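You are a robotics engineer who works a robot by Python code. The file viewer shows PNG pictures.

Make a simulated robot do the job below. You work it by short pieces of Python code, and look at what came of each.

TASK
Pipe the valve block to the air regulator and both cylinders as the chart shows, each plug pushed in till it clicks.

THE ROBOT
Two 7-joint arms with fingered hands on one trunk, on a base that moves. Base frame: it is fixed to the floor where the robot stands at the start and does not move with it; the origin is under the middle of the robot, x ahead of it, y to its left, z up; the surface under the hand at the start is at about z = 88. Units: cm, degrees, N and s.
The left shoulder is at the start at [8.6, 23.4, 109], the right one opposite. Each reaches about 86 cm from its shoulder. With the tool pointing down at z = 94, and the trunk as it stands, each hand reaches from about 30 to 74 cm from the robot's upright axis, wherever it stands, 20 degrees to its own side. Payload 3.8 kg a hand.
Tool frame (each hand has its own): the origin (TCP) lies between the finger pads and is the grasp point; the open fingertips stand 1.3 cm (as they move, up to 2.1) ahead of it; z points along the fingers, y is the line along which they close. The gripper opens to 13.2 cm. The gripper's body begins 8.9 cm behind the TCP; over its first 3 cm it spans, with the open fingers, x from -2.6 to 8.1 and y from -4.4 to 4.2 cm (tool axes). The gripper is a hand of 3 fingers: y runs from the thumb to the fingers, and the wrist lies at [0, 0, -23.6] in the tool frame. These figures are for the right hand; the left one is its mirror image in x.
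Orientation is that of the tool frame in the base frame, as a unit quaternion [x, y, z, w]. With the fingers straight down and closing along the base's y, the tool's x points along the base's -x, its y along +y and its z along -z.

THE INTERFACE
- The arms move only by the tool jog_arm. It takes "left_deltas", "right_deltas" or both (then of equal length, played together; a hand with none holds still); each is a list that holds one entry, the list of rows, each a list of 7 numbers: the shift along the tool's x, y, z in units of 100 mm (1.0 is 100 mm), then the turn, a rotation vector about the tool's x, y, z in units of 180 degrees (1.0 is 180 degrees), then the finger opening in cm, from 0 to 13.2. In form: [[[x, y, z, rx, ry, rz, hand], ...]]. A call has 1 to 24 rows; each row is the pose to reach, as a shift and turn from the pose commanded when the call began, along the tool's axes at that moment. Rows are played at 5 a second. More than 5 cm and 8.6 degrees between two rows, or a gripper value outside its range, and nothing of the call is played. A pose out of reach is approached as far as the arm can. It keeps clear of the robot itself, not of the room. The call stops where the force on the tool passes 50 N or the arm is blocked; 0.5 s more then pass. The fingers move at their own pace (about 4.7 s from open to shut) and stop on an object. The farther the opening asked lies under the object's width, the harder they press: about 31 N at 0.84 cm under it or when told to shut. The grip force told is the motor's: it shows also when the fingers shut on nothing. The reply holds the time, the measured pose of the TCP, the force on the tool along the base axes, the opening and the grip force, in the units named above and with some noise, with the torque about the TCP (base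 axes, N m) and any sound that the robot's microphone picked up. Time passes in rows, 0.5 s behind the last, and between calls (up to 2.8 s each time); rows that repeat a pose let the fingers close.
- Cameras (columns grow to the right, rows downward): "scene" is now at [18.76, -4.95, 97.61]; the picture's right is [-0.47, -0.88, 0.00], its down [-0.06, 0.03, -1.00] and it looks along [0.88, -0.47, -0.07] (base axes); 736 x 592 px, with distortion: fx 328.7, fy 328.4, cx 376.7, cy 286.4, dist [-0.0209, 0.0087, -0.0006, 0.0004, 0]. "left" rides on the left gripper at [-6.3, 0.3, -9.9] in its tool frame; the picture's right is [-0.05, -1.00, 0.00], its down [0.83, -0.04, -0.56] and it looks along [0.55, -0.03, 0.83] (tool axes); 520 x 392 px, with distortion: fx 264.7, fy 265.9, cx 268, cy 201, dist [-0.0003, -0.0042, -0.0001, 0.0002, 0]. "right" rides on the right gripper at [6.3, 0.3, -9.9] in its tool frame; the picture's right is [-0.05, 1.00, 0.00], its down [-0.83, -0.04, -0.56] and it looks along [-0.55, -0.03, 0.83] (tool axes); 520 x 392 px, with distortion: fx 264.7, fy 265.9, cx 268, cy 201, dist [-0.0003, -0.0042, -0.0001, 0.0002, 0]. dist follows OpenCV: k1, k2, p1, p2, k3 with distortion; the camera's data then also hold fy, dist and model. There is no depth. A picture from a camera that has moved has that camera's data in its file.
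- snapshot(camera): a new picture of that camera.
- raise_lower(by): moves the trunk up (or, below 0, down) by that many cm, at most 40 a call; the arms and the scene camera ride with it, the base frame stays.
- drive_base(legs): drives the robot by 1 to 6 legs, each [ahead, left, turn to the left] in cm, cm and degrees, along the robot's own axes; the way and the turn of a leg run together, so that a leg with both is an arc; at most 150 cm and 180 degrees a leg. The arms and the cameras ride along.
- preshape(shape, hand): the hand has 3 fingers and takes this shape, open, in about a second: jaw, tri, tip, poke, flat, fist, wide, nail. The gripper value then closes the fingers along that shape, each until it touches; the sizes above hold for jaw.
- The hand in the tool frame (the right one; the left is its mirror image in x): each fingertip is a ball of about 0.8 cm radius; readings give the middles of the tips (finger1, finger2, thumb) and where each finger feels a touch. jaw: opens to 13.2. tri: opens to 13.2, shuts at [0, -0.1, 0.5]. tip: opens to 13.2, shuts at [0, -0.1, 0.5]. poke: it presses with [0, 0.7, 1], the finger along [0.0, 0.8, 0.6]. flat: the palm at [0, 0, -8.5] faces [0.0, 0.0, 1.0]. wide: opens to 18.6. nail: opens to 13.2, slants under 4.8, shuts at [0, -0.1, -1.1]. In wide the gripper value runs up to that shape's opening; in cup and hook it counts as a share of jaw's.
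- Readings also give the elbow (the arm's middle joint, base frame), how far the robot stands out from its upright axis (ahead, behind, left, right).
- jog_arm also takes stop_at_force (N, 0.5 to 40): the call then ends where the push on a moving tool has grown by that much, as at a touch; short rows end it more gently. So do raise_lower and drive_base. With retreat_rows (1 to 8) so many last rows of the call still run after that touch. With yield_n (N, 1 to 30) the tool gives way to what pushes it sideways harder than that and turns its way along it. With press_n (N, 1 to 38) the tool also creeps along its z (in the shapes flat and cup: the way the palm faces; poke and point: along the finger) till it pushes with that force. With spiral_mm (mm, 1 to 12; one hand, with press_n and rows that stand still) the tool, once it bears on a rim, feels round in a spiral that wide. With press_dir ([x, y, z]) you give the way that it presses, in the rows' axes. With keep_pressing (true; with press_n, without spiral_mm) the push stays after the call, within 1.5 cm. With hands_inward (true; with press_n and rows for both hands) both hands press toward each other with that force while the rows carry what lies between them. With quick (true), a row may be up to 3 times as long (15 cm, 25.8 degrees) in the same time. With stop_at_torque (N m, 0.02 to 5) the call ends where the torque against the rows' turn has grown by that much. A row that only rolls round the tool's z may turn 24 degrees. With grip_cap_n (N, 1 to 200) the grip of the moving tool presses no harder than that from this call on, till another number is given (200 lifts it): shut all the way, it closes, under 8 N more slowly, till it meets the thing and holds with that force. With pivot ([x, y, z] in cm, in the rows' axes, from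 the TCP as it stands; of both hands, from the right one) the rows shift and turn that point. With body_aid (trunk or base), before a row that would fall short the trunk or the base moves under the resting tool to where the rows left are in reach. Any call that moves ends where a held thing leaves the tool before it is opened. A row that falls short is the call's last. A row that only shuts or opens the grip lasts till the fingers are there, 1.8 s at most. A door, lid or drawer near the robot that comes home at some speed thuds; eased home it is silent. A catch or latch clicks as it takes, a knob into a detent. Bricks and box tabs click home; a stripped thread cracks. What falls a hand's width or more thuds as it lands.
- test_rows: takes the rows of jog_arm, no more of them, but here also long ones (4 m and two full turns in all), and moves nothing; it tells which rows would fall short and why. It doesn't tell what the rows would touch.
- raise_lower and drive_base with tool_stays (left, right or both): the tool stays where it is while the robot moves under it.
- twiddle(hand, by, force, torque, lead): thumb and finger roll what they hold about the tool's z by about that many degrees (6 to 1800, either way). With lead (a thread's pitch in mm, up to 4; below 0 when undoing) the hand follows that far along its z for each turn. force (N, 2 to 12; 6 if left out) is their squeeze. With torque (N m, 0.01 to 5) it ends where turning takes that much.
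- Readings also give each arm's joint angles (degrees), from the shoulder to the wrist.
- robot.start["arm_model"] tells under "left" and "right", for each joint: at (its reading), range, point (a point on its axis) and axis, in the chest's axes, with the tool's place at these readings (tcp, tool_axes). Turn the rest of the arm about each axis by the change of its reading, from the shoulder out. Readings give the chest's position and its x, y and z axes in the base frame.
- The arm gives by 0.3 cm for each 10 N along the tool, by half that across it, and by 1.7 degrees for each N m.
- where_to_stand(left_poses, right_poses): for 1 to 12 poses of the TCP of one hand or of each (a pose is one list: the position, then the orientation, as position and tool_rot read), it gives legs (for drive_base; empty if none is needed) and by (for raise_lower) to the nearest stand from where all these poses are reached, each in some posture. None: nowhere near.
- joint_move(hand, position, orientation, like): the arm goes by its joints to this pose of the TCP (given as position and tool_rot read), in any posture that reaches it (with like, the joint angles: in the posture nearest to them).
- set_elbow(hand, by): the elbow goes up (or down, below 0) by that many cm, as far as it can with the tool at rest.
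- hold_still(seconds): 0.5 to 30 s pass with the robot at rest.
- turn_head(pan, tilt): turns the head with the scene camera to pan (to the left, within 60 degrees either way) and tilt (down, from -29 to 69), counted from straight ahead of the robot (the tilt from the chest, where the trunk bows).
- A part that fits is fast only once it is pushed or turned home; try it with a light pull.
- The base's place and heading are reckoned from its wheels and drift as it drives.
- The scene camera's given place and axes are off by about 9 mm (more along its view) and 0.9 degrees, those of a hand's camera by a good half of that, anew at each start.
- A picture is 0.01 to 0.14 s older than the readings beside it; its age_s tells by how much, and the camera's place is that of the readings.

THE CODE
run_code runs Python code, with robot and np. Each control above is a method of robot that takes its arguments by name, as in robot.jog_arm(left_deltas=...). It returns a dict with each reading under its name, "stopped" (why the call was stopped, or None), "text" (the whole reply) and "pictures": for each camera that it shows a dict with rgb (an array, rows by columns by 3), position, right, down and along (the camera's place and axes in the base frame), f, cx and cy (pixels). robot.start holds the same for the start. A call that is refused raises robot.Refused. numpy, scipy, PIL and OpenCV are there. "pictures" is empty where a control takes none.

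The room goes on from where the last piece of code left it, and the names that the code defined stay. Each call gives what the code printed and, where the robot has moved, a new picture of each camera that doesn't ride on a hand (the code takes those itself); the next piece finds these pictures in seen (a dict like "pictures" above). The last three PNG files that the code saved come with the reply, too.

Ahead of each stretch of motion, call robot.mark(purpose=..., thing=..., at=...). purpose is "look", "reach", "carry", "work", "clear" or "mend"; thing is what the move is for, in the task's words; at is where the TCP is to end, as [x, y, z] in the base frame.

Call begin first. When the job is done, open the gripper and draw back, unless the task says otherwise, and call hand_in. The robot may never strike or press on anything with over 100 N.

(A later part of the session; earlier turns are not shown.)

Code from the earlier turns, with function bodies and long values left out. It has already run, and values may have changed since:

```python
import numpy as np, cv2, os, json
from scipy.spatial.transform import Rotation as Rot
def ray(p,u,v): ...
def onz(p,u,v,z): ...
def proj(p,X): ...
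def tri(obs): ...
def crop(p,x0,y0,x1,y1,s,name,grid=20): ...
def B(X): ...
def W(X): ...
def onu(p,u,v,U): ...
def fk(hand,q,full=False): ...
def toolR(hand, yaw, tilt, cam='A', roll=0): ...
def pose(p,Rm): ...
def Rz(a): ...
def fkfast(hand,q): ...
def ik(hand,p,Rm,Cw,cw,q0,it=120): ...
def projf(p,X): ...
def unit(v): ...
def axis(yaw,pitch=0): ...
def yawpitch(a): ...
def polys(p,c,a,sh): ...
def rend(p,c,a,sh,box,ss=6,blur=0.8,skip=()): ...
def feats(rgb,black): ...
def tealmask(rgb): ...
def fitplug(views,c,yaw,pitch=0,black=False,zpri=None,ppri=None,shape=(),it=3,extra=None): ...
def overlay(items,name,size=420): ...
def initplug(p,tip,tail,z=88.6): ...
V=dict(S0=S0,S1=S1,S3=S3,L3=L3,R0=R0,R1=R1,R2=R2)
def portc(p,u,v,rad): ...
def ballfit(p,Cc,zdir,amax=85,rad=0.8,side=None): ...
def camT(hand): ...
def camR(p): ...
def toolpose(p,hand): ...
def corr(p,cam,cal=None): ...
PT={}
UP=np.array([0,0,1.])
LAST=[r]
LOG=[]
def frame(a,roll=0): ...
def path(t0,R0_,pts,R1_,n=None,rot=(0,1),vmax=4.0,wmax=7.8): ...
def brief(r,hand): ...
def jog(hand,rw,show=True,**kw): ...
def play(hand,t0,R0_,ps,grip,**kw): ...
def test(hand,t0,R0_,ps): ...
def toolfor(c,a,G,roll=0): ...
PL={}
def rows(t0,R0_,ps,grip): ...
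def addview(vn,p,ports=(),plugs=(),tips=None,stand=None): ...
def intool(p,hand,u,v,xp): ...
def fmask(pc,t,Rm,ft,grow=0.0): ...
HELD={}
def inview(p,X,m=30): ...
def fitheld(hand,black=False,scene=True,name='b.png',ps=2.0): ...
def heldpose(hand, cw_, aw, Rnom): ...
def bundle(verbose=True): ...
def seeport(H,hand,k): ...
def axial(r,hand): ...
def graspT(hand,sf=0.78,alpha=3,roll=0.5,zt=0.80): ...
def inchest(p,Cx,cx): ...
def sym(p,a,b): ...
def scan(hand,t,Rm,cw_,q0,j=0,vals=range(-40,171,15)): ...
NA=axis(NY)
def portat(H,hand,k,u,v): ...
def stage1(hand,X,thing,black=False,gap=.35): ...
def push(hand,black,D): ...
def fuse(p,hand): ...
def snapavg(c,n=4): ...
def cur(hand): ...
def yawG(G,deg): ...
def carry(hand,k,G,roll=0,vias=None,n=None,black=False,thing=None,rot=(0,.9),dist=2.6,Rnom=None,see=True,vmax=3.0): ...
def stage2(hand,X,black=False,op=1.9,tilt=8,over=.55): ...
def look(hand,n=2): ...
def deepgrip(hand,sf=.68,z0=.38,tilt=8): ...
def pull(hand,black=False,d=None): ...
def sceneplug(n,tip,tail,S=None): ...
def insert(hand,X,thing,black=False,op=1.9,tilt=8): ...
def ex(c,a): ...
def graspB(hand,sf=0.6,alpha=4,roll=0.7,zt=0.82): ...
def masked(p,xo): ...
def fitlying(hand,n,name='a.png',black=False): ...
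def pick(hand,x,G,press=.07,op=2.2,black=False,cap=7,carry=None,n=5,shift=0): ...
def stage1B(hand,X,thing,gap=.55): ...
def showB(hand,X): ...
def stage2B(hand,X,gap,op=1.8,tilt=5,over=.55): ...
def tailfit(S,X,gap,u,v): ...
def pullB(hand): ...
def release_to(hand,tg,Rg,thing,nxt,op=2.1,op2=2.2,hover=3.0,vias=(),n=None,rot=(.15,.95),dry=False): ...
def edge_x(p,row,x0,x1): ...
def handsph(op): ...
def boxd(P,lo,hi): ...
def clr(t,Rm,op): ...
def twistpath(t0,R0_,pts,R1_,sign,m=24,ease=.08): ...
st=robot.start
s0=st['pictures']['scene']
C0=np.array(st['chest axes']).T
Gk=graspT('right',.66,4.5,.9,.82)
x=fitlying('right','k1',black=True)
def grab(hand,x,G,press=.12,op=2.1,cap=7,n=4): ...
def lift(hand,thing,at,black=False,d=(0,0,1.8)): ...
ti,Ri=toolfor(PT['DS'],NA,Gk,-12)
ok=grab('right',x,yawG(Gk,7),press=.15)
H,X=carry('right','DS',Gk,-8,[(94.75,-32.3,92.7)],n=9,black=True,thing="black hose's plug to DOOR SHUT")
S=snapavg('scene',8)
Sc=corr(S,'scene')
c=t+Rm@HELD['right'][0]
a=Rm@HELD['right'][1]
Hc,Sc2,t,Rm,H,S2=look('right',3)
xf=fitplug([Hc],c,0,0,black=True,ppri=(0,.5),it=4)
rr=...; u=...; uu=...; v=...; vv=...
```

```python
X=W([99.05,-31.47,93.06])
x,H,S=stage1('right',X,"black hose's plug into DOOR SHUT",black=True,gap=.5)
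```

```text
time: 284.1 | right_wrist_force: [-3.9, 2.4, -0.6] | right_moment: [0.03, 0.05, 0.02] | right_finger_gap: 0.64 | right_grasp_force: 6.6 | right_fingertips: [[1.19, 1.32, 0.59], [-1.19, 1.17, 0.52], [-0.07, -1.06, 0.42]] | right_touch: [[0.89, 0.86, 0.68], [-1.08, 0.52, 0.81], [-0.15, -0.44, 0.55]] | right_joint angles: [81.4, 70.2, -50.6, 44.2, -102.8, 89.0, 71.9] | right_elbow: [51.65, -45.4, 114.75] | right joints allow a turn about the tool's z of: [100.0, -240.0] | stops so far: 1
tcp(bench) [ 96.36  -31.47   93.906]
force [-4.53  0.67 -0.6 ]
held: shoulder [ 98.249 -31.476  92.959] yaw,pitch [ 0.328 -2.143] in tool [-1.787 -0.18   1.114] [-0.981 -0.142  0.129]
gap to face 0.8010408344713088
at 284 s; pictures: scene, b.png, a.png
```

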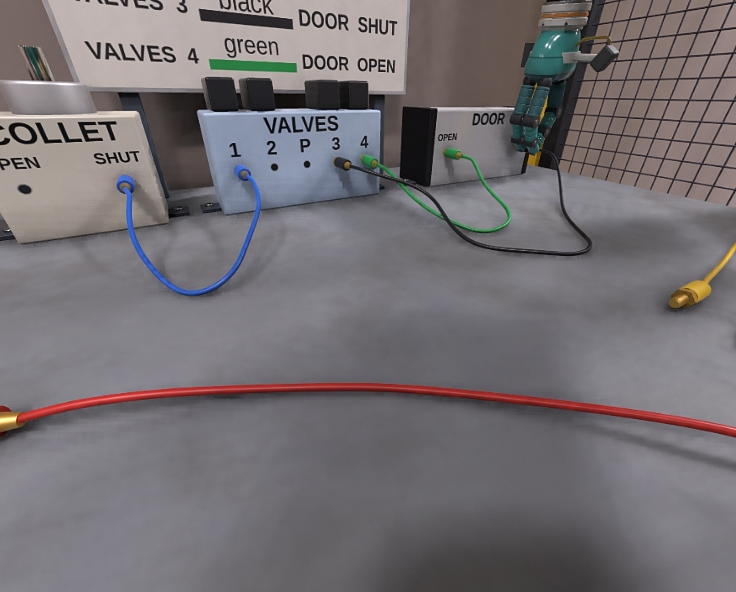

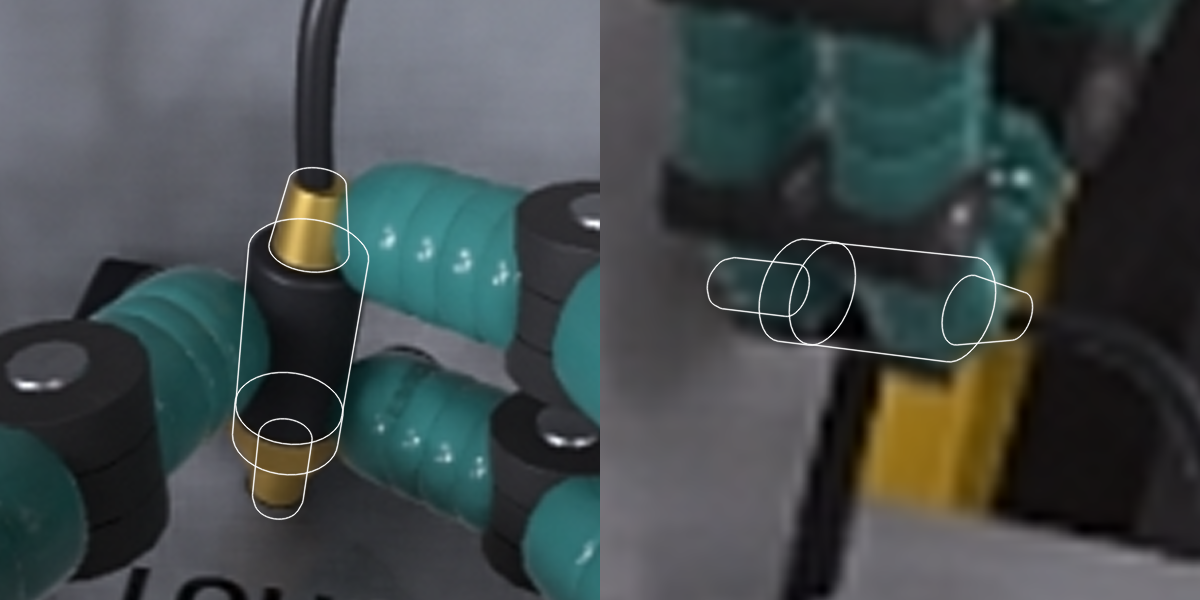

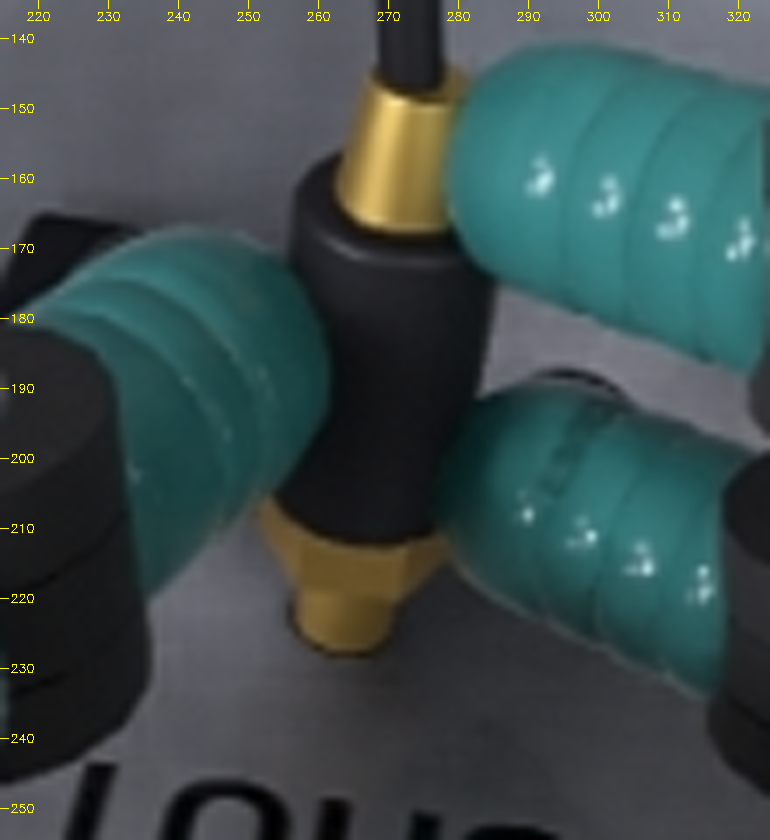

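```python
def stage2g(hand,X,gap,black=False,op=1.9,tilt=8,over=.55,more=0.0):
    t0,R0_=cur(hand);c0,a0=HELD[hand];F=axial(LAST[0],hand);c=t0+R0_@(c0+a0*gap);c=.6*c+.4*X-NA*(gap-more);t0c=t0-W(F*[.043,0,0])
    dg=deepgrip(hand,tilt=tilt);HELD[hand]=dg;t1,R1_=heldpose(hand,c,NA,R0_);t2=t0+NA*more
    pre=[(t0c+NA*more,R0_)]*2 if more else []
    ps=pre+[(t2,R0_)]*2+path(t2,R0_,[t1],R1_,n=3);ps+=[ps[-1]]
    r=play(hand,t0c,R0_,ps,[0.0]*(len(pre)+1)+[op]*(len(ps)-len(pre)-2)+[0.2],grip_cap_n=25 if not more else 7) if not more else None
    if more:
        jog(hand,rows(t0c,R0_,pre,0.0),show=False);print('nudge',axial(LAST[0],hand));ps=ps[2:]
        r=play(hand,t0c+NA*more,R0_,ps,[0.0]+[op]*(len(ps)-2)+[0.2],grip_cap_n=25)
    x,H,S=fitheld(hand,black=black,scene=False);crop(H,215,135,325,255,5,'a.png',10)
    if r[hand+'_grasp_force']<15 or not .55<r[hand+'_finger_gap']<1.3 or np.linalg.norm(HELD[hand][0]-dg[0])>.35 or abs(x[3])>7 or abs(x[4])>7: print('CHECK GRIP');return
    r=push(hand,black,gap-more+over)
    if 'snap' in r['text'] and not r['stopped']: r=pull(hand,black)
    return r
r=stage2g('right',W([99.05,-31.47,93.0]),.78,black=True,op=2.0,tilt=9,more=.16)
```

```text
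nudge [-4.071  0.105 -0.3  ]
time: 288.5 | right_wrist_force: [-0.3, 2.5, 0.5] | right_moment: [0.02, 0.05, 0.06] | right_finger_gap: 0.93 | right_grasp_force: 25.5 | right_fingertips: [[1.26, 1.1, 0.52], [-1.21, 1.22, 0.53], [-0.04, -1.24, 0.28]] | right_touch: [[0.79, 0.67, 0.42], [-1.17, 0.71, 0.49], [0.01, -0.6, 0.31]] | right_joint angles: [76.9, 73.6, -48.8, 52.2, -101.9, 84.7, 81.9] | right_elbow: [49.29, -46.23, 114.72] | right joints allow a turn about the tool's z of: [90.0, -250.0] | stops so far: 1
tcp(bench) [ 96.456 -31.376  93.335]
held: shoulder [ 98.522 -31.443  92.905] yaw,pitch [-1.902 -2.233] in tool [-1.969 -0.1    0.755] [-0.977 -0.071  0.199]
time: 290.0 | right_wrist_force: [-9.8, 7.6, -0.3] | right_mean force: [-10.58, 7.38, 0.2] | right_moment: [0.03, 0.04, 0.12] | right_finger_gap: 0.92 | right_grasp_force: 25.0 | right_fingertips: [[1.26, 1.1, 0.52], [-1.21, 1.22, 0.53], [-0.04, -1.24, 0.28]] | right_touch: [[0.85, 0.75, 0.4], [-1.19, 0.71, 0.49], [-0.11, -0.51, 0.19]] | right_joint angles: [79.0, 71.1, -49.6, 47.5, -103.0, 85.1, 79.8] | right_elbow: [50.82, -45.56, 114.48] | right joints allow a turn about the tool's z of: [90.0, -250.0] | heard: snap | stops so far: 1
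tcp(bench) [ 97.187 -31.417  93.239]
force [-12.632   2.615   0.2  ]
held: shoulder [ 99.214 -31.423  92.803] yaw,pitch [-0.734 -2.165] in tool [-1.938 -0.039  0.737] [-0.98  -0.052  0.19 ]
pull [ 3.205 -0.955  0.08 ] None None
held: shoulder [ 99.237 -31.465  92.88 ] yaw,pitch [-1.532 -1.748] in tool [-1.997 -0.083  0.746] [-0.978 -0.068  0.196]
at 291 s; pictures: scene, a.png, b.png, c.png
```

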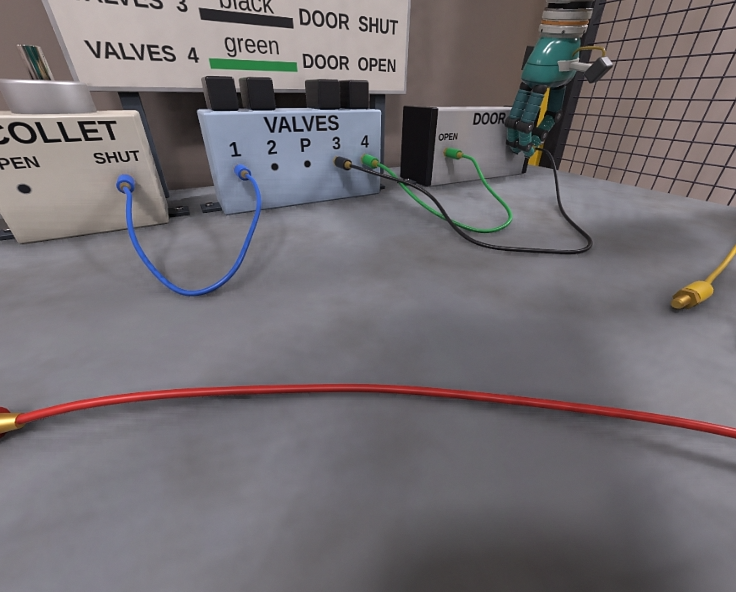

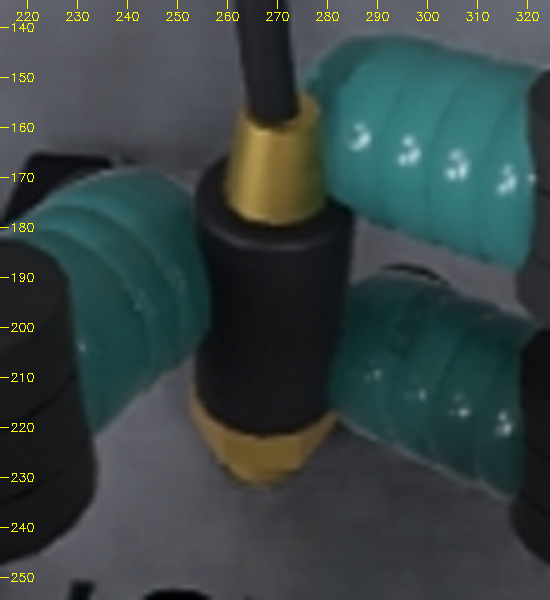

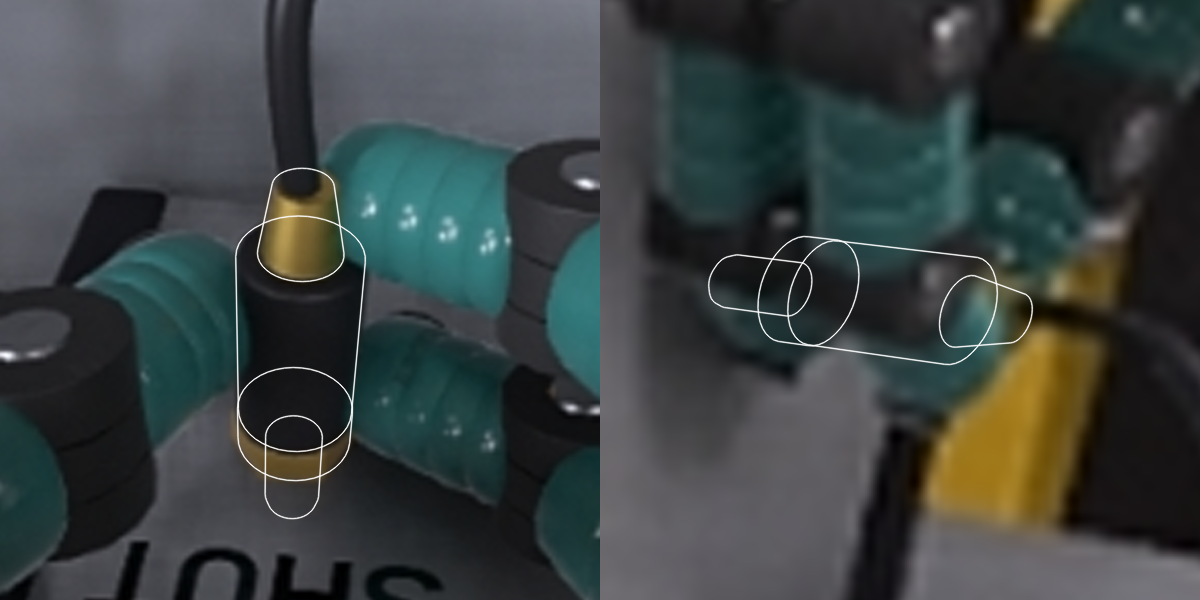

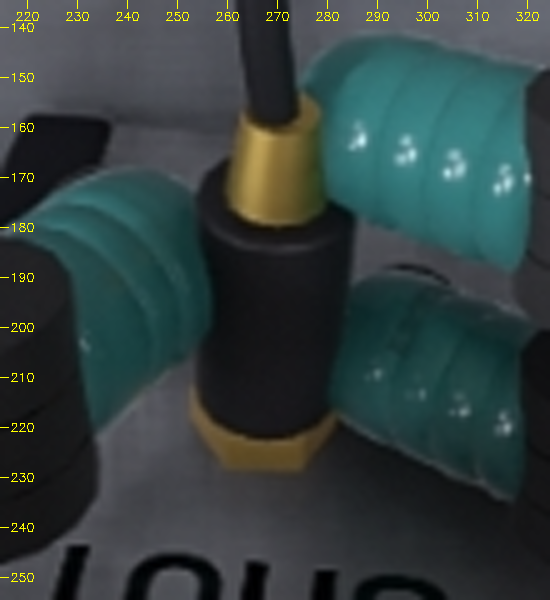

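```python
S_right=snapavg('scene',4)
robot.mark(purpose="look",thing="red hose's plugs and the air regulator",at=[float(v) for v in cur('right')[0]])
r=robot.turn_head(pan=5,tilt=30);LAST[0]=r;brief(r,'right')
S=snapavg('scene',4);crop(S,0,0,736,592,2,'a.png',40)
```

```text
time: 292.3 | right_wrist_force: [3.8, -1.9, 0.8] | right_moment: [0.0, 0.01, 0.07] | right_finger_gap: 0.85 | right_grasp_force: 25.1 | right_fingertips: [[1.26, 1.1, 0.52], [-1.21, 1.22, 0.53], [-0.04, -1.24, 0.28]] | right_touch: [[0.82, 0.65, 0.38], [-1.13, 0.64, 0.42], [-0.09, -0.56, 0.31]] | right_joint angles: [77.7, 72.7, -49.0, 50.6, -102.4, 84.4, 81.2] | right_elbow: [49.59, -46.22, 114.3] | stops so far: 1
at 292 s; pictures: scene, a.png
```

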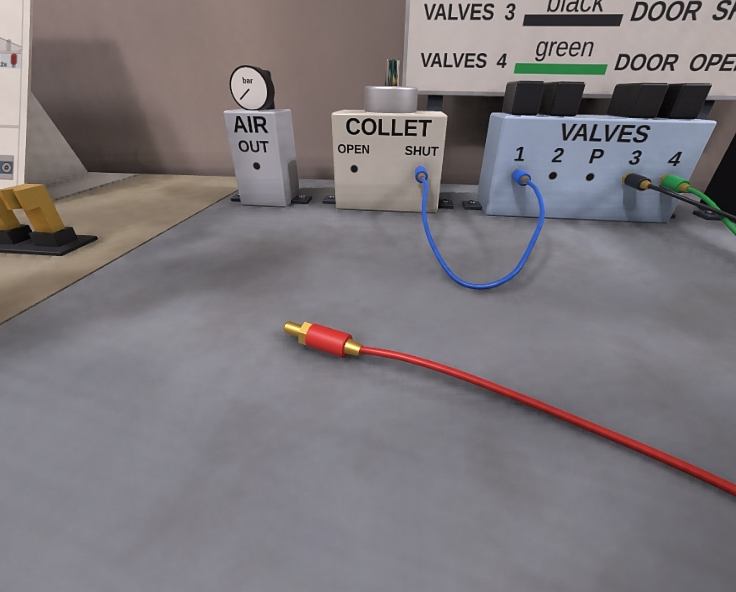

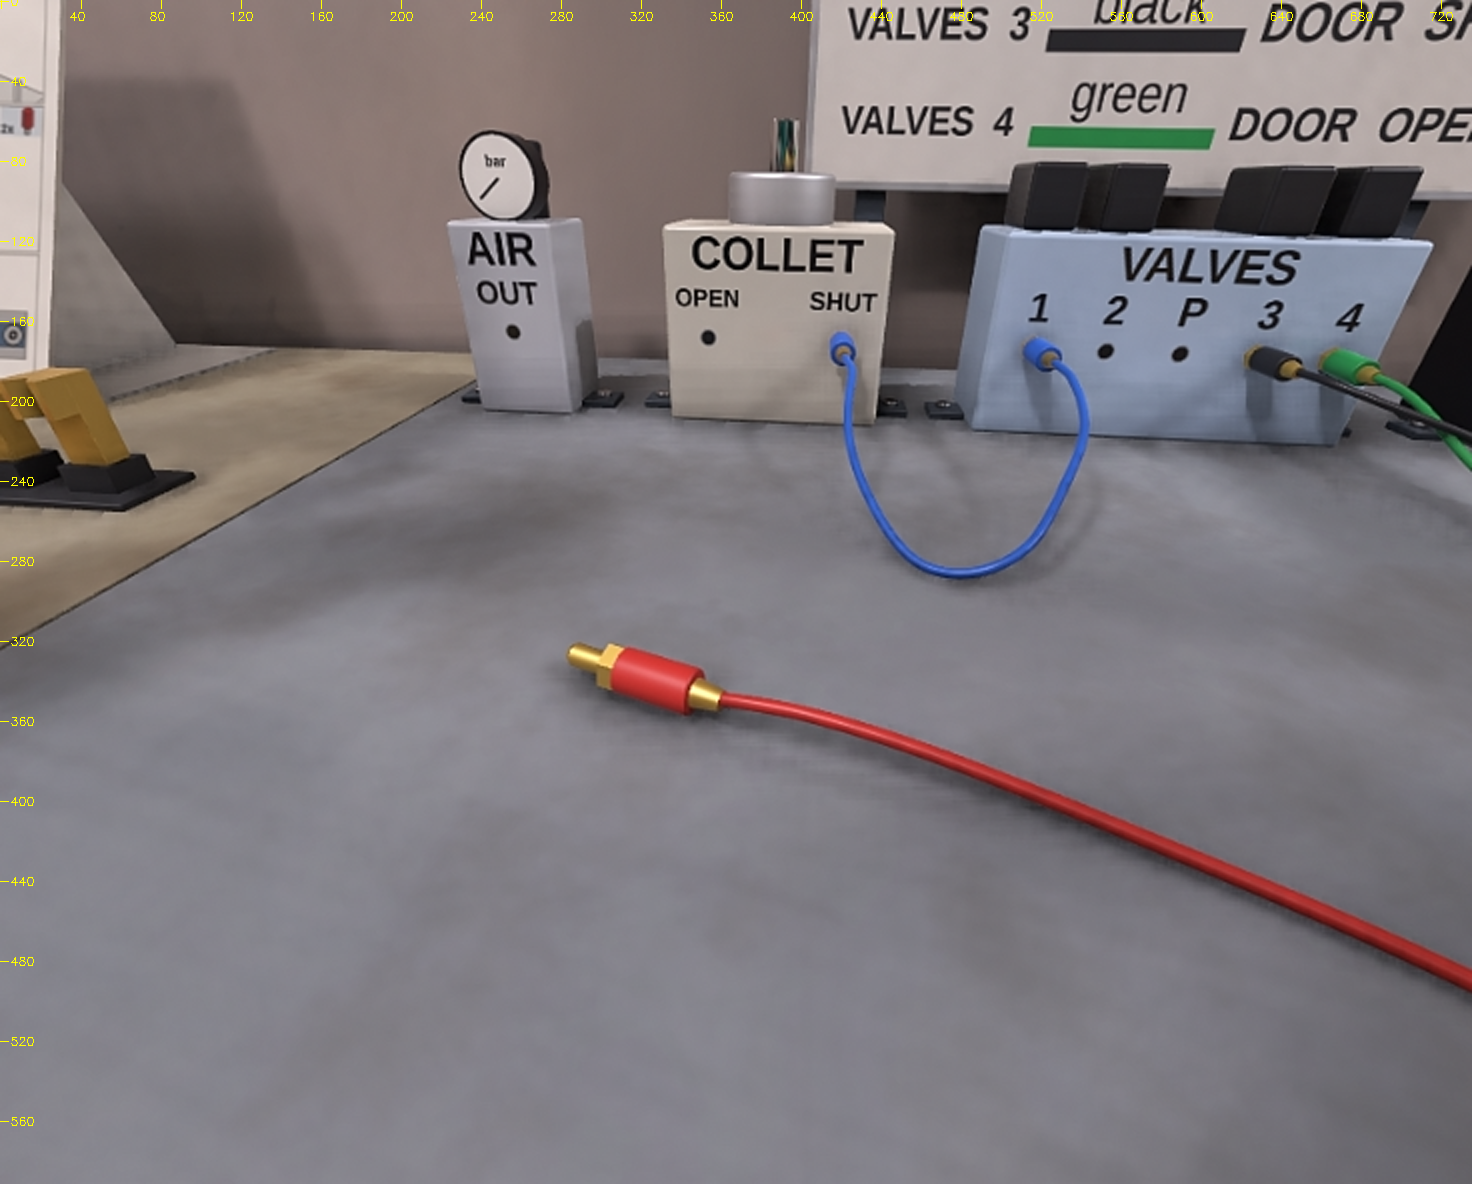

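```python
Sc=corr(S,'scene');print(B(Sc['position']))
for uv in [(284,327),(360,349),(440,371),(560,418),(735,491),(0,591),(368,591),(735,591)]: print(uv,B(onz(Sc,*uv,88.3)))
Sr=corr(S_right,'scene')
for uv in [(22,424),(200,392),(400,392),(600,413),(735,436),(735,591),(735,300)]: print(uv,B(onz(Sr,*uv,88.3)))
x=sceneplug('r1',(284,327),(360,349),S)
L=snapavg('left',2);crop(L,0,0,520,392,2,'a.png',40)
crop(st['pictures']['scene'],0,0,736,592,2,'b.png',40)
print(list(V.keys()))
```

```text
[ 59.843  26.754 100.708]
(284, 327) [75.163 33.652 88.3  ]
(360, 349) [73.696 28.789 88.3  ]
(440, 371) [72.456 24.448 88.3  ]
(560, 418) [70.079 19.294 88.3  ]
(735, 491) [67.443 14.064 88.3  ]
(0, 591) [62.423 37.63  88.3  ]
(368, 591) [63.38  27.165 88.3  ]
(735, 591) [64.439 16.496 88.3  ]
(22, 424) [73.38  28.838 88.3  ]
(200, 392) [71.638 22.016 88.3  ]
(400, 392) [67.041 13.643 88.3  ]
(600, 413) [61.557  6.351 88.3  ]
(735, 436) [58.023  2.435 88.3  ]
(735, 591) [56.069  9.137 88.3  ]
(735, 300) [ 62.316 -11.943  88.3  ]
r1 [74.39  32.149 88.641] [72.323  0.161]
['S0', 'S1', 'S3', 'L3', 'R0', 'R1', 'R2', 'L4', 'L8', 'S9', 'R9']
at 292 s; pictures: c.png, a.png, b.png
```

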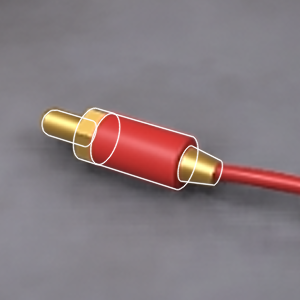

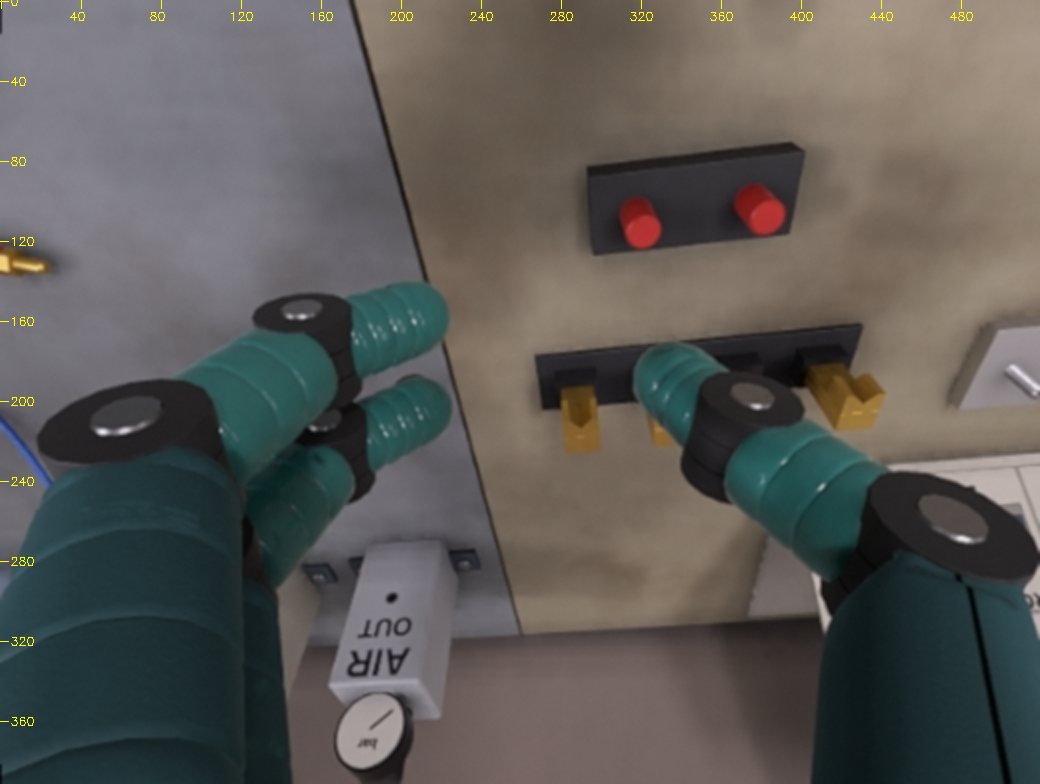

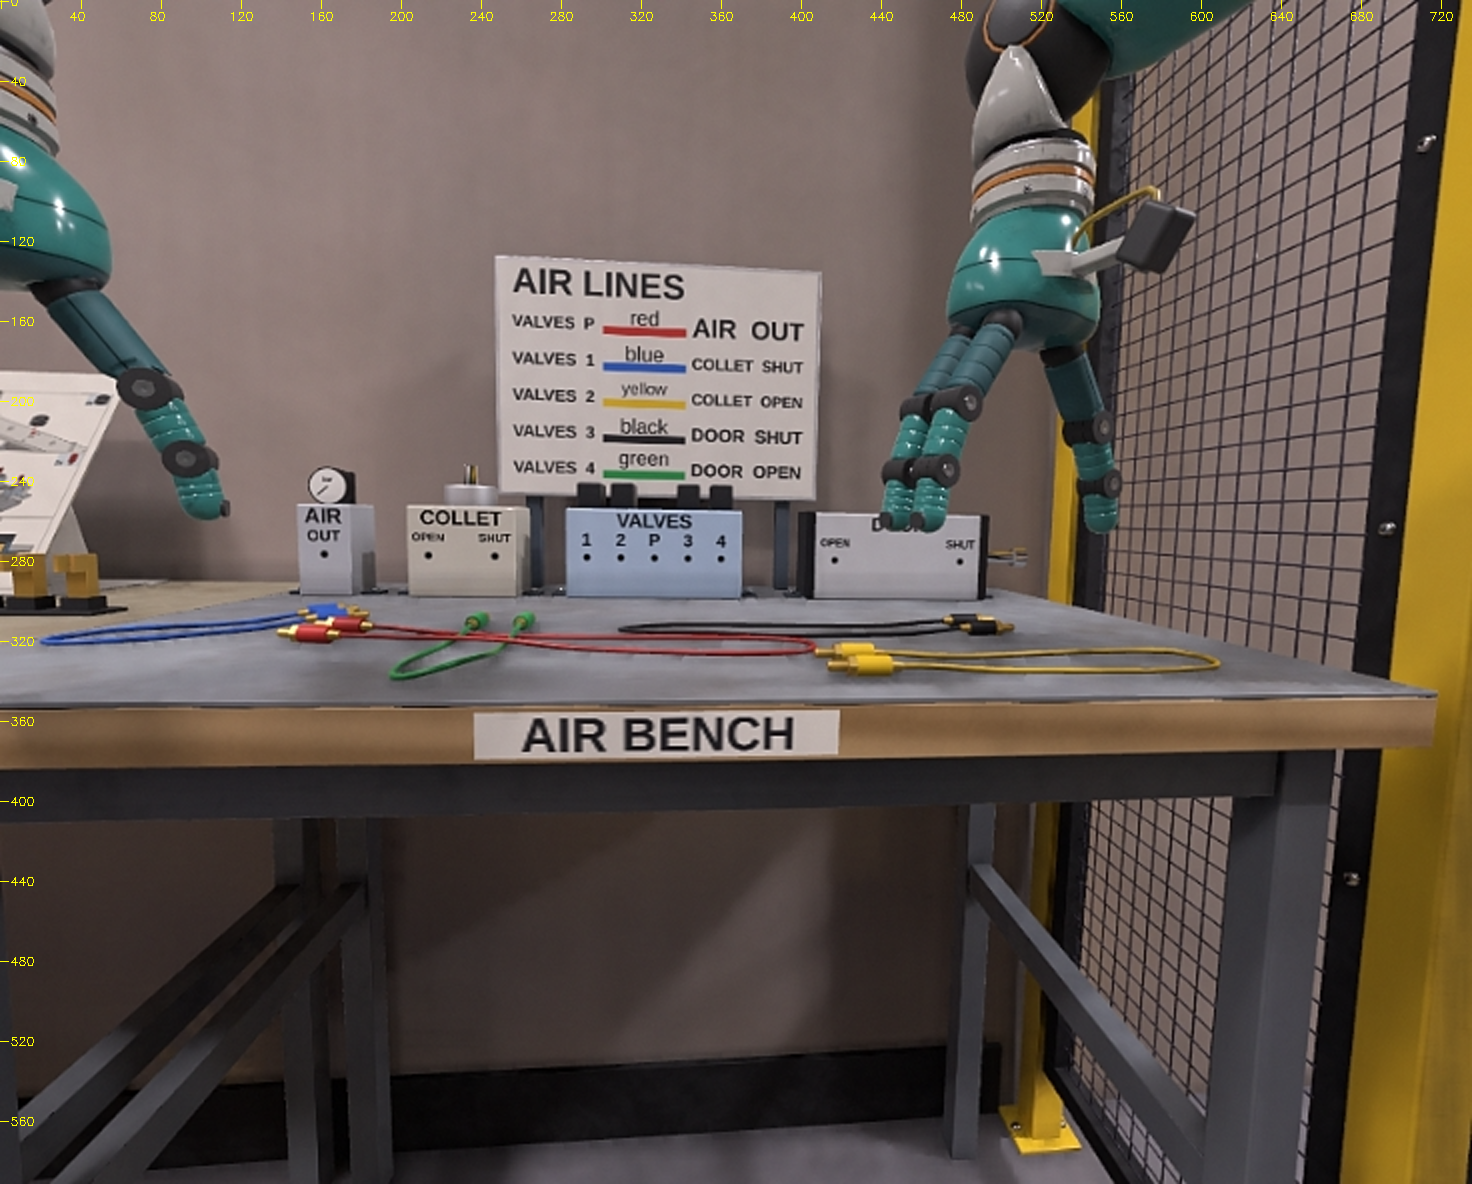

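```python
r=LAST[0];Cw=np.array(r['chest axes']).T;cw=np.array(r['chest position'])
def inch(p,C,c): 
    Rm=C.T@np.array([p['along'],p['right'],p['down']]).T;return C.T@(np.array(p['position'])-c),Rm
r0=[l[3] for l in LOG if abs(l[3]['time']-271.2)<.01][0]
D=[inch(s0,C0,np.array(st['chest position'])),inch(S_right,Cw,cw),inch(S,Cw,cw)]
for d in D: print(d[0],d[1][:,0])
A=np.vstack([np.c_[np.eye(3),d[1]] for d in D]);b=np.concatenate([d[0] for d in D]);sol=np.linalg.lstsq(A,b,rcond=None)[0];print(sol,A@sol-b)
piv=cw+Cw@sol[:3];print('pivot',B(piv))
for pan,tl in [(-40,50),(-50,55),(-60,50),(-60,60),(-60,69),(-30,69)]:
    Rm=Rz(-23.6+pan)@Rot.from_euler('y',tl,degrees=True).as_matrix()@np.diag([1,-1,-1]);c=piv+Rm@sol[3:]
    cs=[Rm@np.array([1,a,b_]) for a,b_ in [(-1.1,.92),(1.1,.92),(-1.1,0),(1.1,0),(-1.1,-.6)]]
    print(pan,tl,B(c),[B(c+d*(88-c[2])/d[2])[:2].round(0) for d in cs])
```

```text
[17.936 -4.95  -2.889] [ 0.82  -0.473  0.321]
[21.259 -4.982 -8.262] [ 0.861 -0.433 -0.268]
[22.512  0.969 -7.892] [ 0.969  0.074 -0.236]
[ 12.145   0.107 -10.411   9.515   0.068  -4.897] [ 0.119  0.326  0.041 -0.119 -0.313 -0.038 -0.    -0.012 -0.003]
pivot [ 48.027  26.161 101.384]
-40 50 [55.498 19.713 97.243] [array([60., 26.]), array([50., 14.]), array([70., 25.]), array([53.,  5.]), array([93., 23.])]
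-50 55 [54.01  18.821 96.399] [array([59., 24.]), array([48., 15.]), array([66., 21.]), array([49.,  7.]), array([81., 17.])]
-60 50 [52.842 17.547 97.243] [array([59., 22.]), array([46., 14.]), array([68., 17.]), array([45.,  4.]), array([89.,  7.])]
-60 60 [52.413 18.302 95.592] [array([57., 23.]), array([46., 17.]), array([63., 19.]), array([46., 10.]), array([72., 14.])]
-60 69 [51.91  19.187 94.256] [array([55., 24.]), array([46., 19.]), array([60., 21.]), array([47., 13.]), array([64., 17.])]
-30 69 [54.877 22.062 94.256] [array([55., 28.]), array([50., 19.]), array([61., 27.]), array([53., 14.]), array([67., 26.])]
at 292 s; pictures: none, as the robot has not moved
```

```python
S_front=S
robot.mark(purpose="look",thing="red hose's second plug",at=[float(v) for v in cur('right')[0]])
r=robot.turn_head(pan=-60,tilt=55);LAST[0]=r;brief(r,'right')
S=snapavg('scene',4);crop(S,0,0,736,592,2,'a.png',40)
```

```text
time: 293.8 | right_wrist_force: [2.3, -1.7, 0.1] | right_moment: [0.0, -0.01, 0.03] | right_finger_gap: 0.85 | right_grasp_force: 25.3 | right_fingertips: [[1.26, 1.1, 0.52], [-1.21, 1.22, 0.53], [-0.04, -1.24, 0.28]] | right_touch: [[0.88, 0.68, 0.46], [-1.05, 0.73, 0.41], [-0.08, -0.6, 0.3]] | right_joint angles: [77.7, 72.7, -49.0, 50.6, -102.4, 84.4, 81.2] | right_elbow: [49.59, -46.22, 114.3] | stops so far: 1 | cut short: leg 1
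at 294 s; pictures: scene, a.png
```

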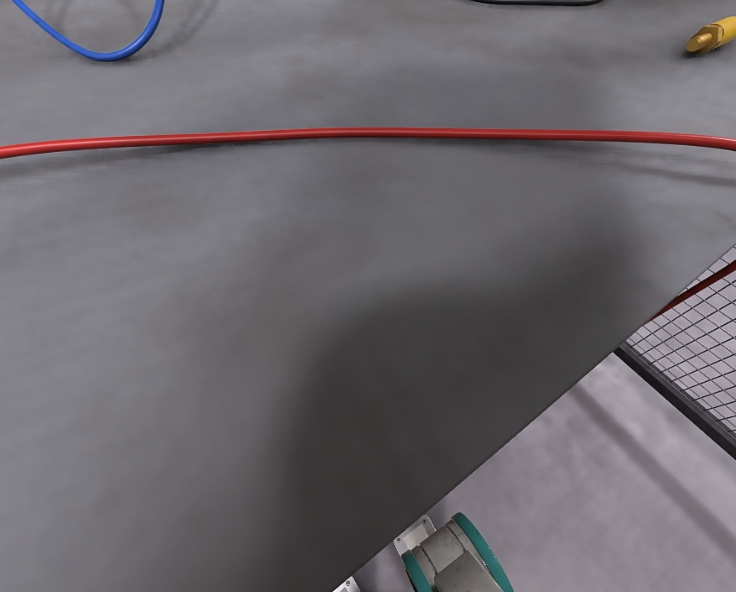

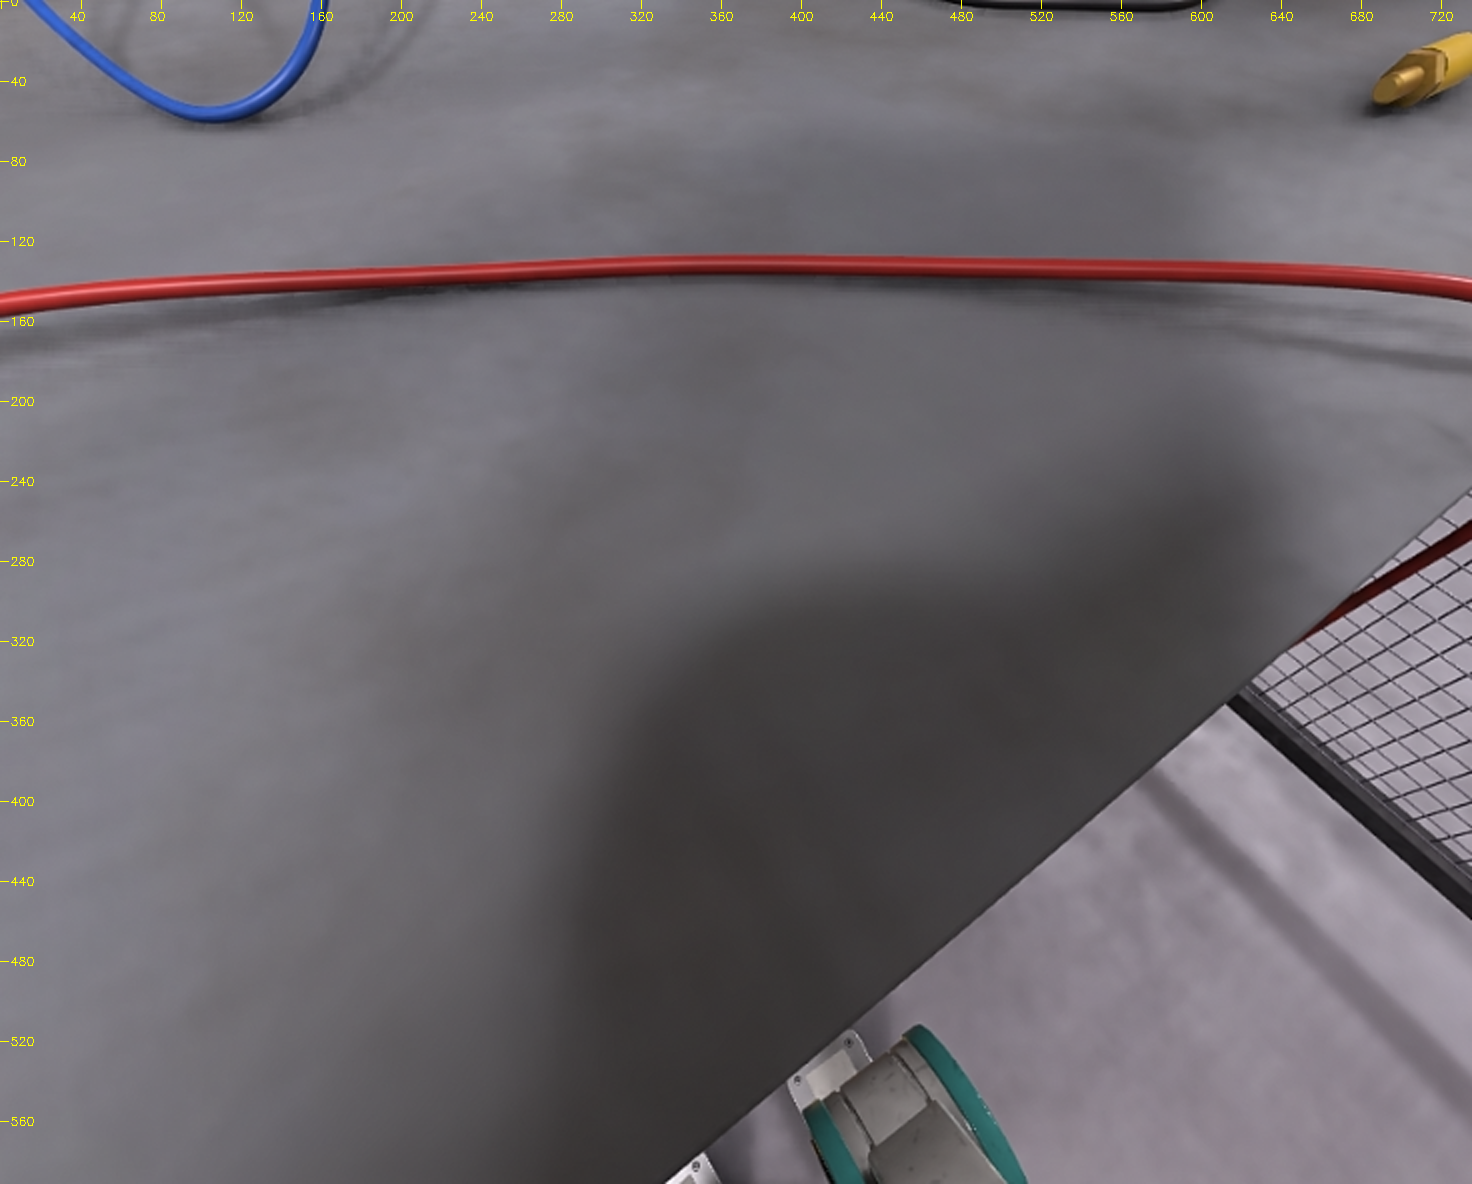

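```python
print(r['text'][-700:])
S_down=S;Sd=corr(S,'scene');print(B(Sd['position']),B(Sd['along']))
for uv in [(735,245),(620,345),(430,512),(335,590)]: print('edge',uv,B(onz(Sd,*uv,88.0)))
for uv in [(0,152),(200,138),(380,132),(560,135),(735,145)]: print('hose',uv,B(onz(Sd,*uv,88.2)),B(onz(Sd,*uv,89.2)))
for uv in [(735,265),(650,320)]:
    o,d=ray(Sd,*uv);print('hang',[B(o+d*s) for s in (20,25,30,35)])
```

```text
wrist_force: [2.3, -1.7, 0.1]
right_moment: [0.0, -0.01, 0.03]
right_finger_gap: 0.85
right_grasp_force: 25.3
right_shape: jaw
right_fingertips: [[1.26, 1.1, 0.52], [-1.21, 1.22, 0.53], [-0.04, -1.24, 0.28]]
right_touch: [[0.88, 0.68, 0.46], [-1.05, 0.73, 0.41], [-0.08, -0.6, 0.3]]
right_joint angles: [77.7, 72.7, -49.0, 50.6, -102.4, 84.4, 81.2]
right_elbow: [49.59, -46.22, 114.3]
trunk travel left (down, up): [-44.3, 3.8]
robot x, y, heading: [45.12, 8.87, -23.9]
stands out: [61.7, 28.0, 61.4, 62.6]
chest position: [46.45, 8.5, 114.82]
chest axes: [[0.8785, -0.3838, -0.2844], [0.4003, 0.9164, 0.0002], [0.2605, -0.1141, 0.9587]]
head pan, tilt: [-34.3, 55.0]
stops so far: 1
cut short: leg 1
[55.721 20.833 96.232] [ 0.465 -0.318 -0.826]
edge (735, 245) [55.052  6.585 88.   ]
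edge (620, 345) [55.053 13.187 88.   ]
edge (430, 512) [55.014 19.898 88.   ]
edge (335, 590) [55.054 22.145 88.   ]
hose (0, 152) [74.311 26.94  88.2  ] [71.996 26.18  89.2  ]
hose (200, 138) [70.825 19.783 88.2  ] [68.944 19.914 89.2  ]
hose (380, 132) [66.954 13.076 88.2  ] [65.555 14.041 89.2  ]
hose (560, 135) [62.487  6.555 88.2  ] [61.645  8.333 89.2  ]
hose (735, 145) [57.848  0.778 88.2  ] [57.583  3.275 89.2  ]
hang [array([54.336,  3.86 , 85.743]), array([53.989, -0.383, 83.121]), array([53.643, -4.626, 80.499]), array([53.297, -8.869, 77.877])]
hang [array([54.597,  6.04 , 82.819]), array([54.316,  2.342, 79.466]), array([54.035, -1.356, 76.112]), array([53.754, -5.055, 72.759])]
at 294 s; pictures: none, as the robot has not moved
```

```python
robot.mark(purpose="look",thing="red hose and the air regulator",at=[float(v) for v in cur('right')[0]])
r=robot.turn_head(pan=-22,tilt=32);LAST[0]=r;print(r['text'][-120:])
Gr=graspT('right',.66,4.5,.9,.82)
x=PL['r1'];tg,Rg=toolfor(x[:3],axis(x[3]),yawG(Gr,3))
r=release_to('right',tg,Rg,"black hose's plug in DOOR SHUT","red hose's first plug",op=2.1,op2=2.2,hover=3.0,vias=[(86,-14,100),(77,18,98)],dry=True)
```

```text
5, -0.3838, -0.2844], [0.4003, 0.9164, 0.0002], [0.2606, -0.1141, 0.9587]]
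head pan, tilt: [-22.0, 32.1]
stops so far: 1
32 every row is in reach
at 295 s; pictures: scene
```

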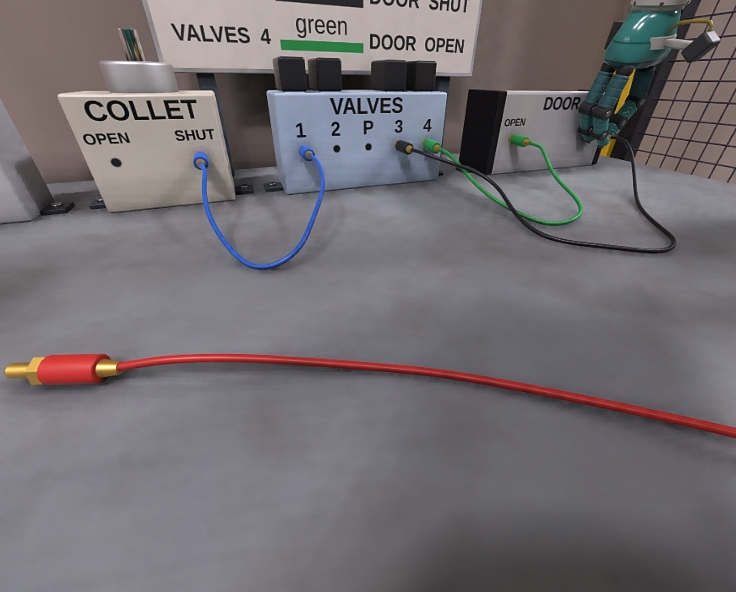

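```python
def release_to(hand,tg,Rg,thing,nxt,op=2.1,op2=2.2,hover=3.0,vias=(),n=None,rot=(.15,.95),dry=False,vmax=4.6):
    t0,R0_=cur(hand);t0c=t0-NA*.043*axial(LAST[0],hand)[0];zz=-R0_[:,2];zz=unit(zz-NA*(zz@NA))
    v1=t0+zz*2.2-NA*.3;v2=t0+zz*3.8-NA*3.5
    ps=path(t0,R0_,[v1,v2]+[W(v) for v in vias]+[tg+UP*hover],Rg,n=n,rot=rot,vmax=vmax);tx=test(hand,t0c,R0_,ps+[(tg,Rg)]);print(len(ps),tx.split('\n')[0])
    if dry: print(np.array([B(p[0]) for p in ps]).round(1))
    if dry or 'fall short' in tx: return
    robot.mark(purpose="clear",thing=thing,at=v2.tolist());jog(hand,[[0,0,0,0,0,0,op]],show=False);print('opened',LAST[0][hand+'_finger_gap'],LAST[0].get(hand+'_touch'))
    assert LAST[0][hand+'_finger_gap']>1.45
    robot.mark(purpose="reach",thing=nxt,at=tg.tolist())
    return play(hand,t0c,R0_,ps,[op]*4+[op2]*(len(ps)-4))
r=release_to('right',tg,Rg,"black hose's plug in DOOR SHUT","red hose's first plug",op=2.1,op2=2.2,hover=2.7,vias=[(87,-16,99),(77,17,97)],n=24)
x=fitlying('right','r1')
```

```text
24 every row is in reach
opened 2.0 None
time: 302.5 | right_wrist_force: [-1.1, 0.0, -0.1] | right_moment: [0.01, 0.04, 0.03] | right_finger_gap: 2.1 | right_grasp_force: 0.0 | right_fingertips: [[1.21, 1.97, 0.43], [-1.14, 1.89, 0.48], [0.0, -1.98, 0.41]] | right_joint angles: [93.8, 29.8, -64.1, 111.5, -97.1, 95.0, 113.7] | right_elbow: [69.09, -30.38, 111.12] | right joints allow a turn about the tool's z of: [60.0, -280.0] | stops so far: 1
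tcp(bench) [73.926 30.425 92.135]
r1 [74.535 32.067 88.64 ] [72.085  0.113] moved [ 0.145 -0.082 -0.001] -0.2
at 303 s; pictures: scene, a.png, b.png
```

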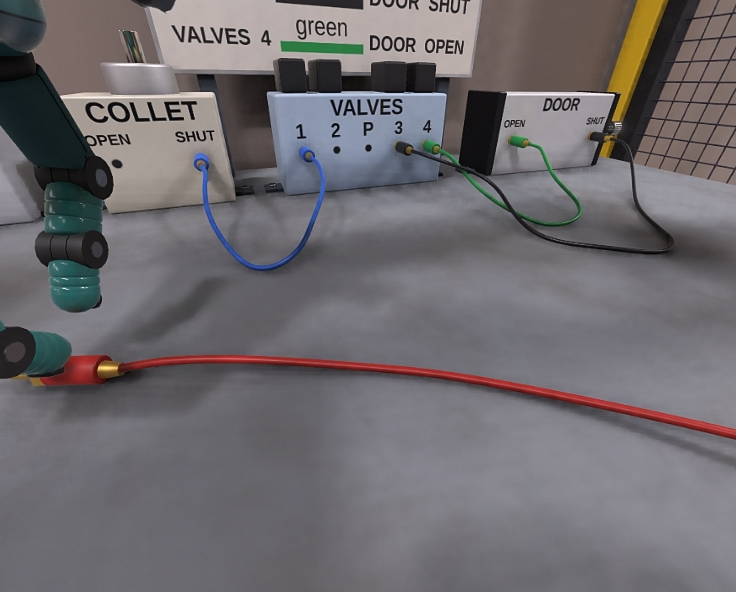

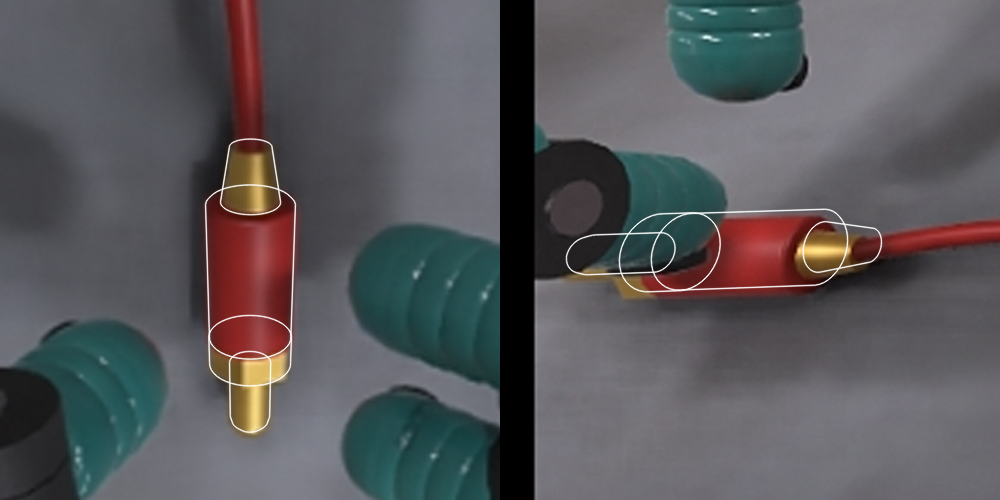

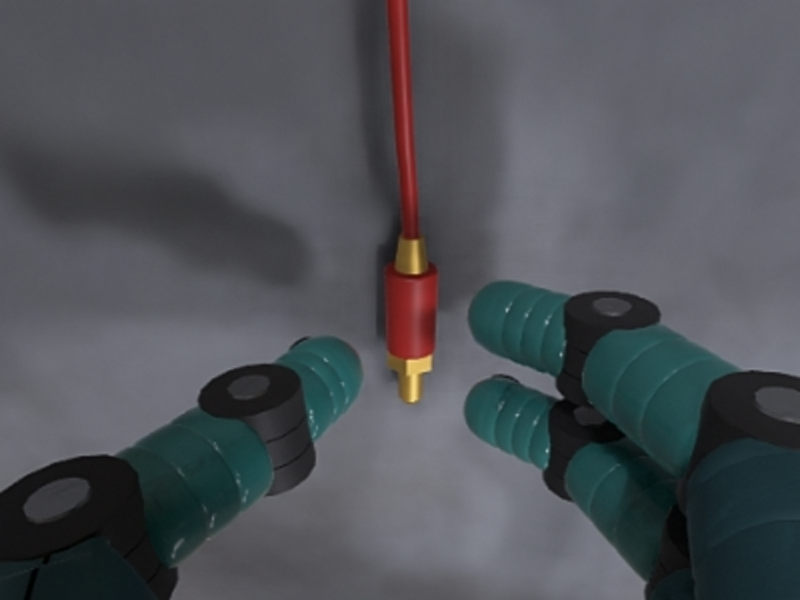

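```python
Hc,Sc,t,Rm,H,S=look('right',3)
xc=fitplug([Hc],x[:3],x[3],ppri=(0,.1),it=3);print('free z',B(xc[:3]),xc[3:])
Gr=graspT('right',.6,4,.7,.82)
ti,Ri=toolfor(PT['AIR'],NA,Gr,26)
t0,R0_=cur('right')
for ro in (18,22,26,30):
    t1,R1_=toolfor(PT['AIR']+NA*.3,NA,yawG(Gr,4),ro);print(ro,test('right',t0,R0_,path(t0,R0_,[t1-NA*6,t1],R1_,n=12)).split('\n')[0])
ok=grab('right',x,yawG(Gr,3),press=.14,op=2.2,n=5)
if ok: lift('right',"red hose's first plug to AIR OUT",ti,False,(.3,.5,1.8))
else: crop(snapavg('right',2),170,70,370,240,4,'a.png')
```

```text
free z [74.527 32.04  88.696] [72.087  0.102]
18 every row is in reach
22 every row is in reach
26 every row is in reach
30 every row is in reach
aim [73.936 30.346 89.319]
time: 305.4 | right_wrist_force: [-1.4, -1.0, 4.7] | right_mean force: [-1.2, 0.58, 4.18] | right_moment: [-0.01, -0.01, 0.02] | right_finger_gap: 0.57 | right_grasp_force: 7.6 | right_fingertips: [[1.16, 1.37, 0.62], [-1.25, 1.13, 0.52], [0.02, -1.02, 0.36]] | right_touch: [[0.91, 1.03, 0.8], [-1.14, 0.66, 0.7], [-0.09, -0.45, 0.54]] | right_joint angles: [91.5, 29.3, -66.4, 110.9, -99.8, 93.4, 113.0] | right_elbow: [68.43, -30.71, 109.74] | right joints allow a turn about the tool's z of: [60.0, -280.0] | stops so far: 1
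tcp(bench) [73.826 30.297 89.501]
span 2.27 [-1.331  0.06   4.18 ]
at 306 s; pictures: scene, a.png
```

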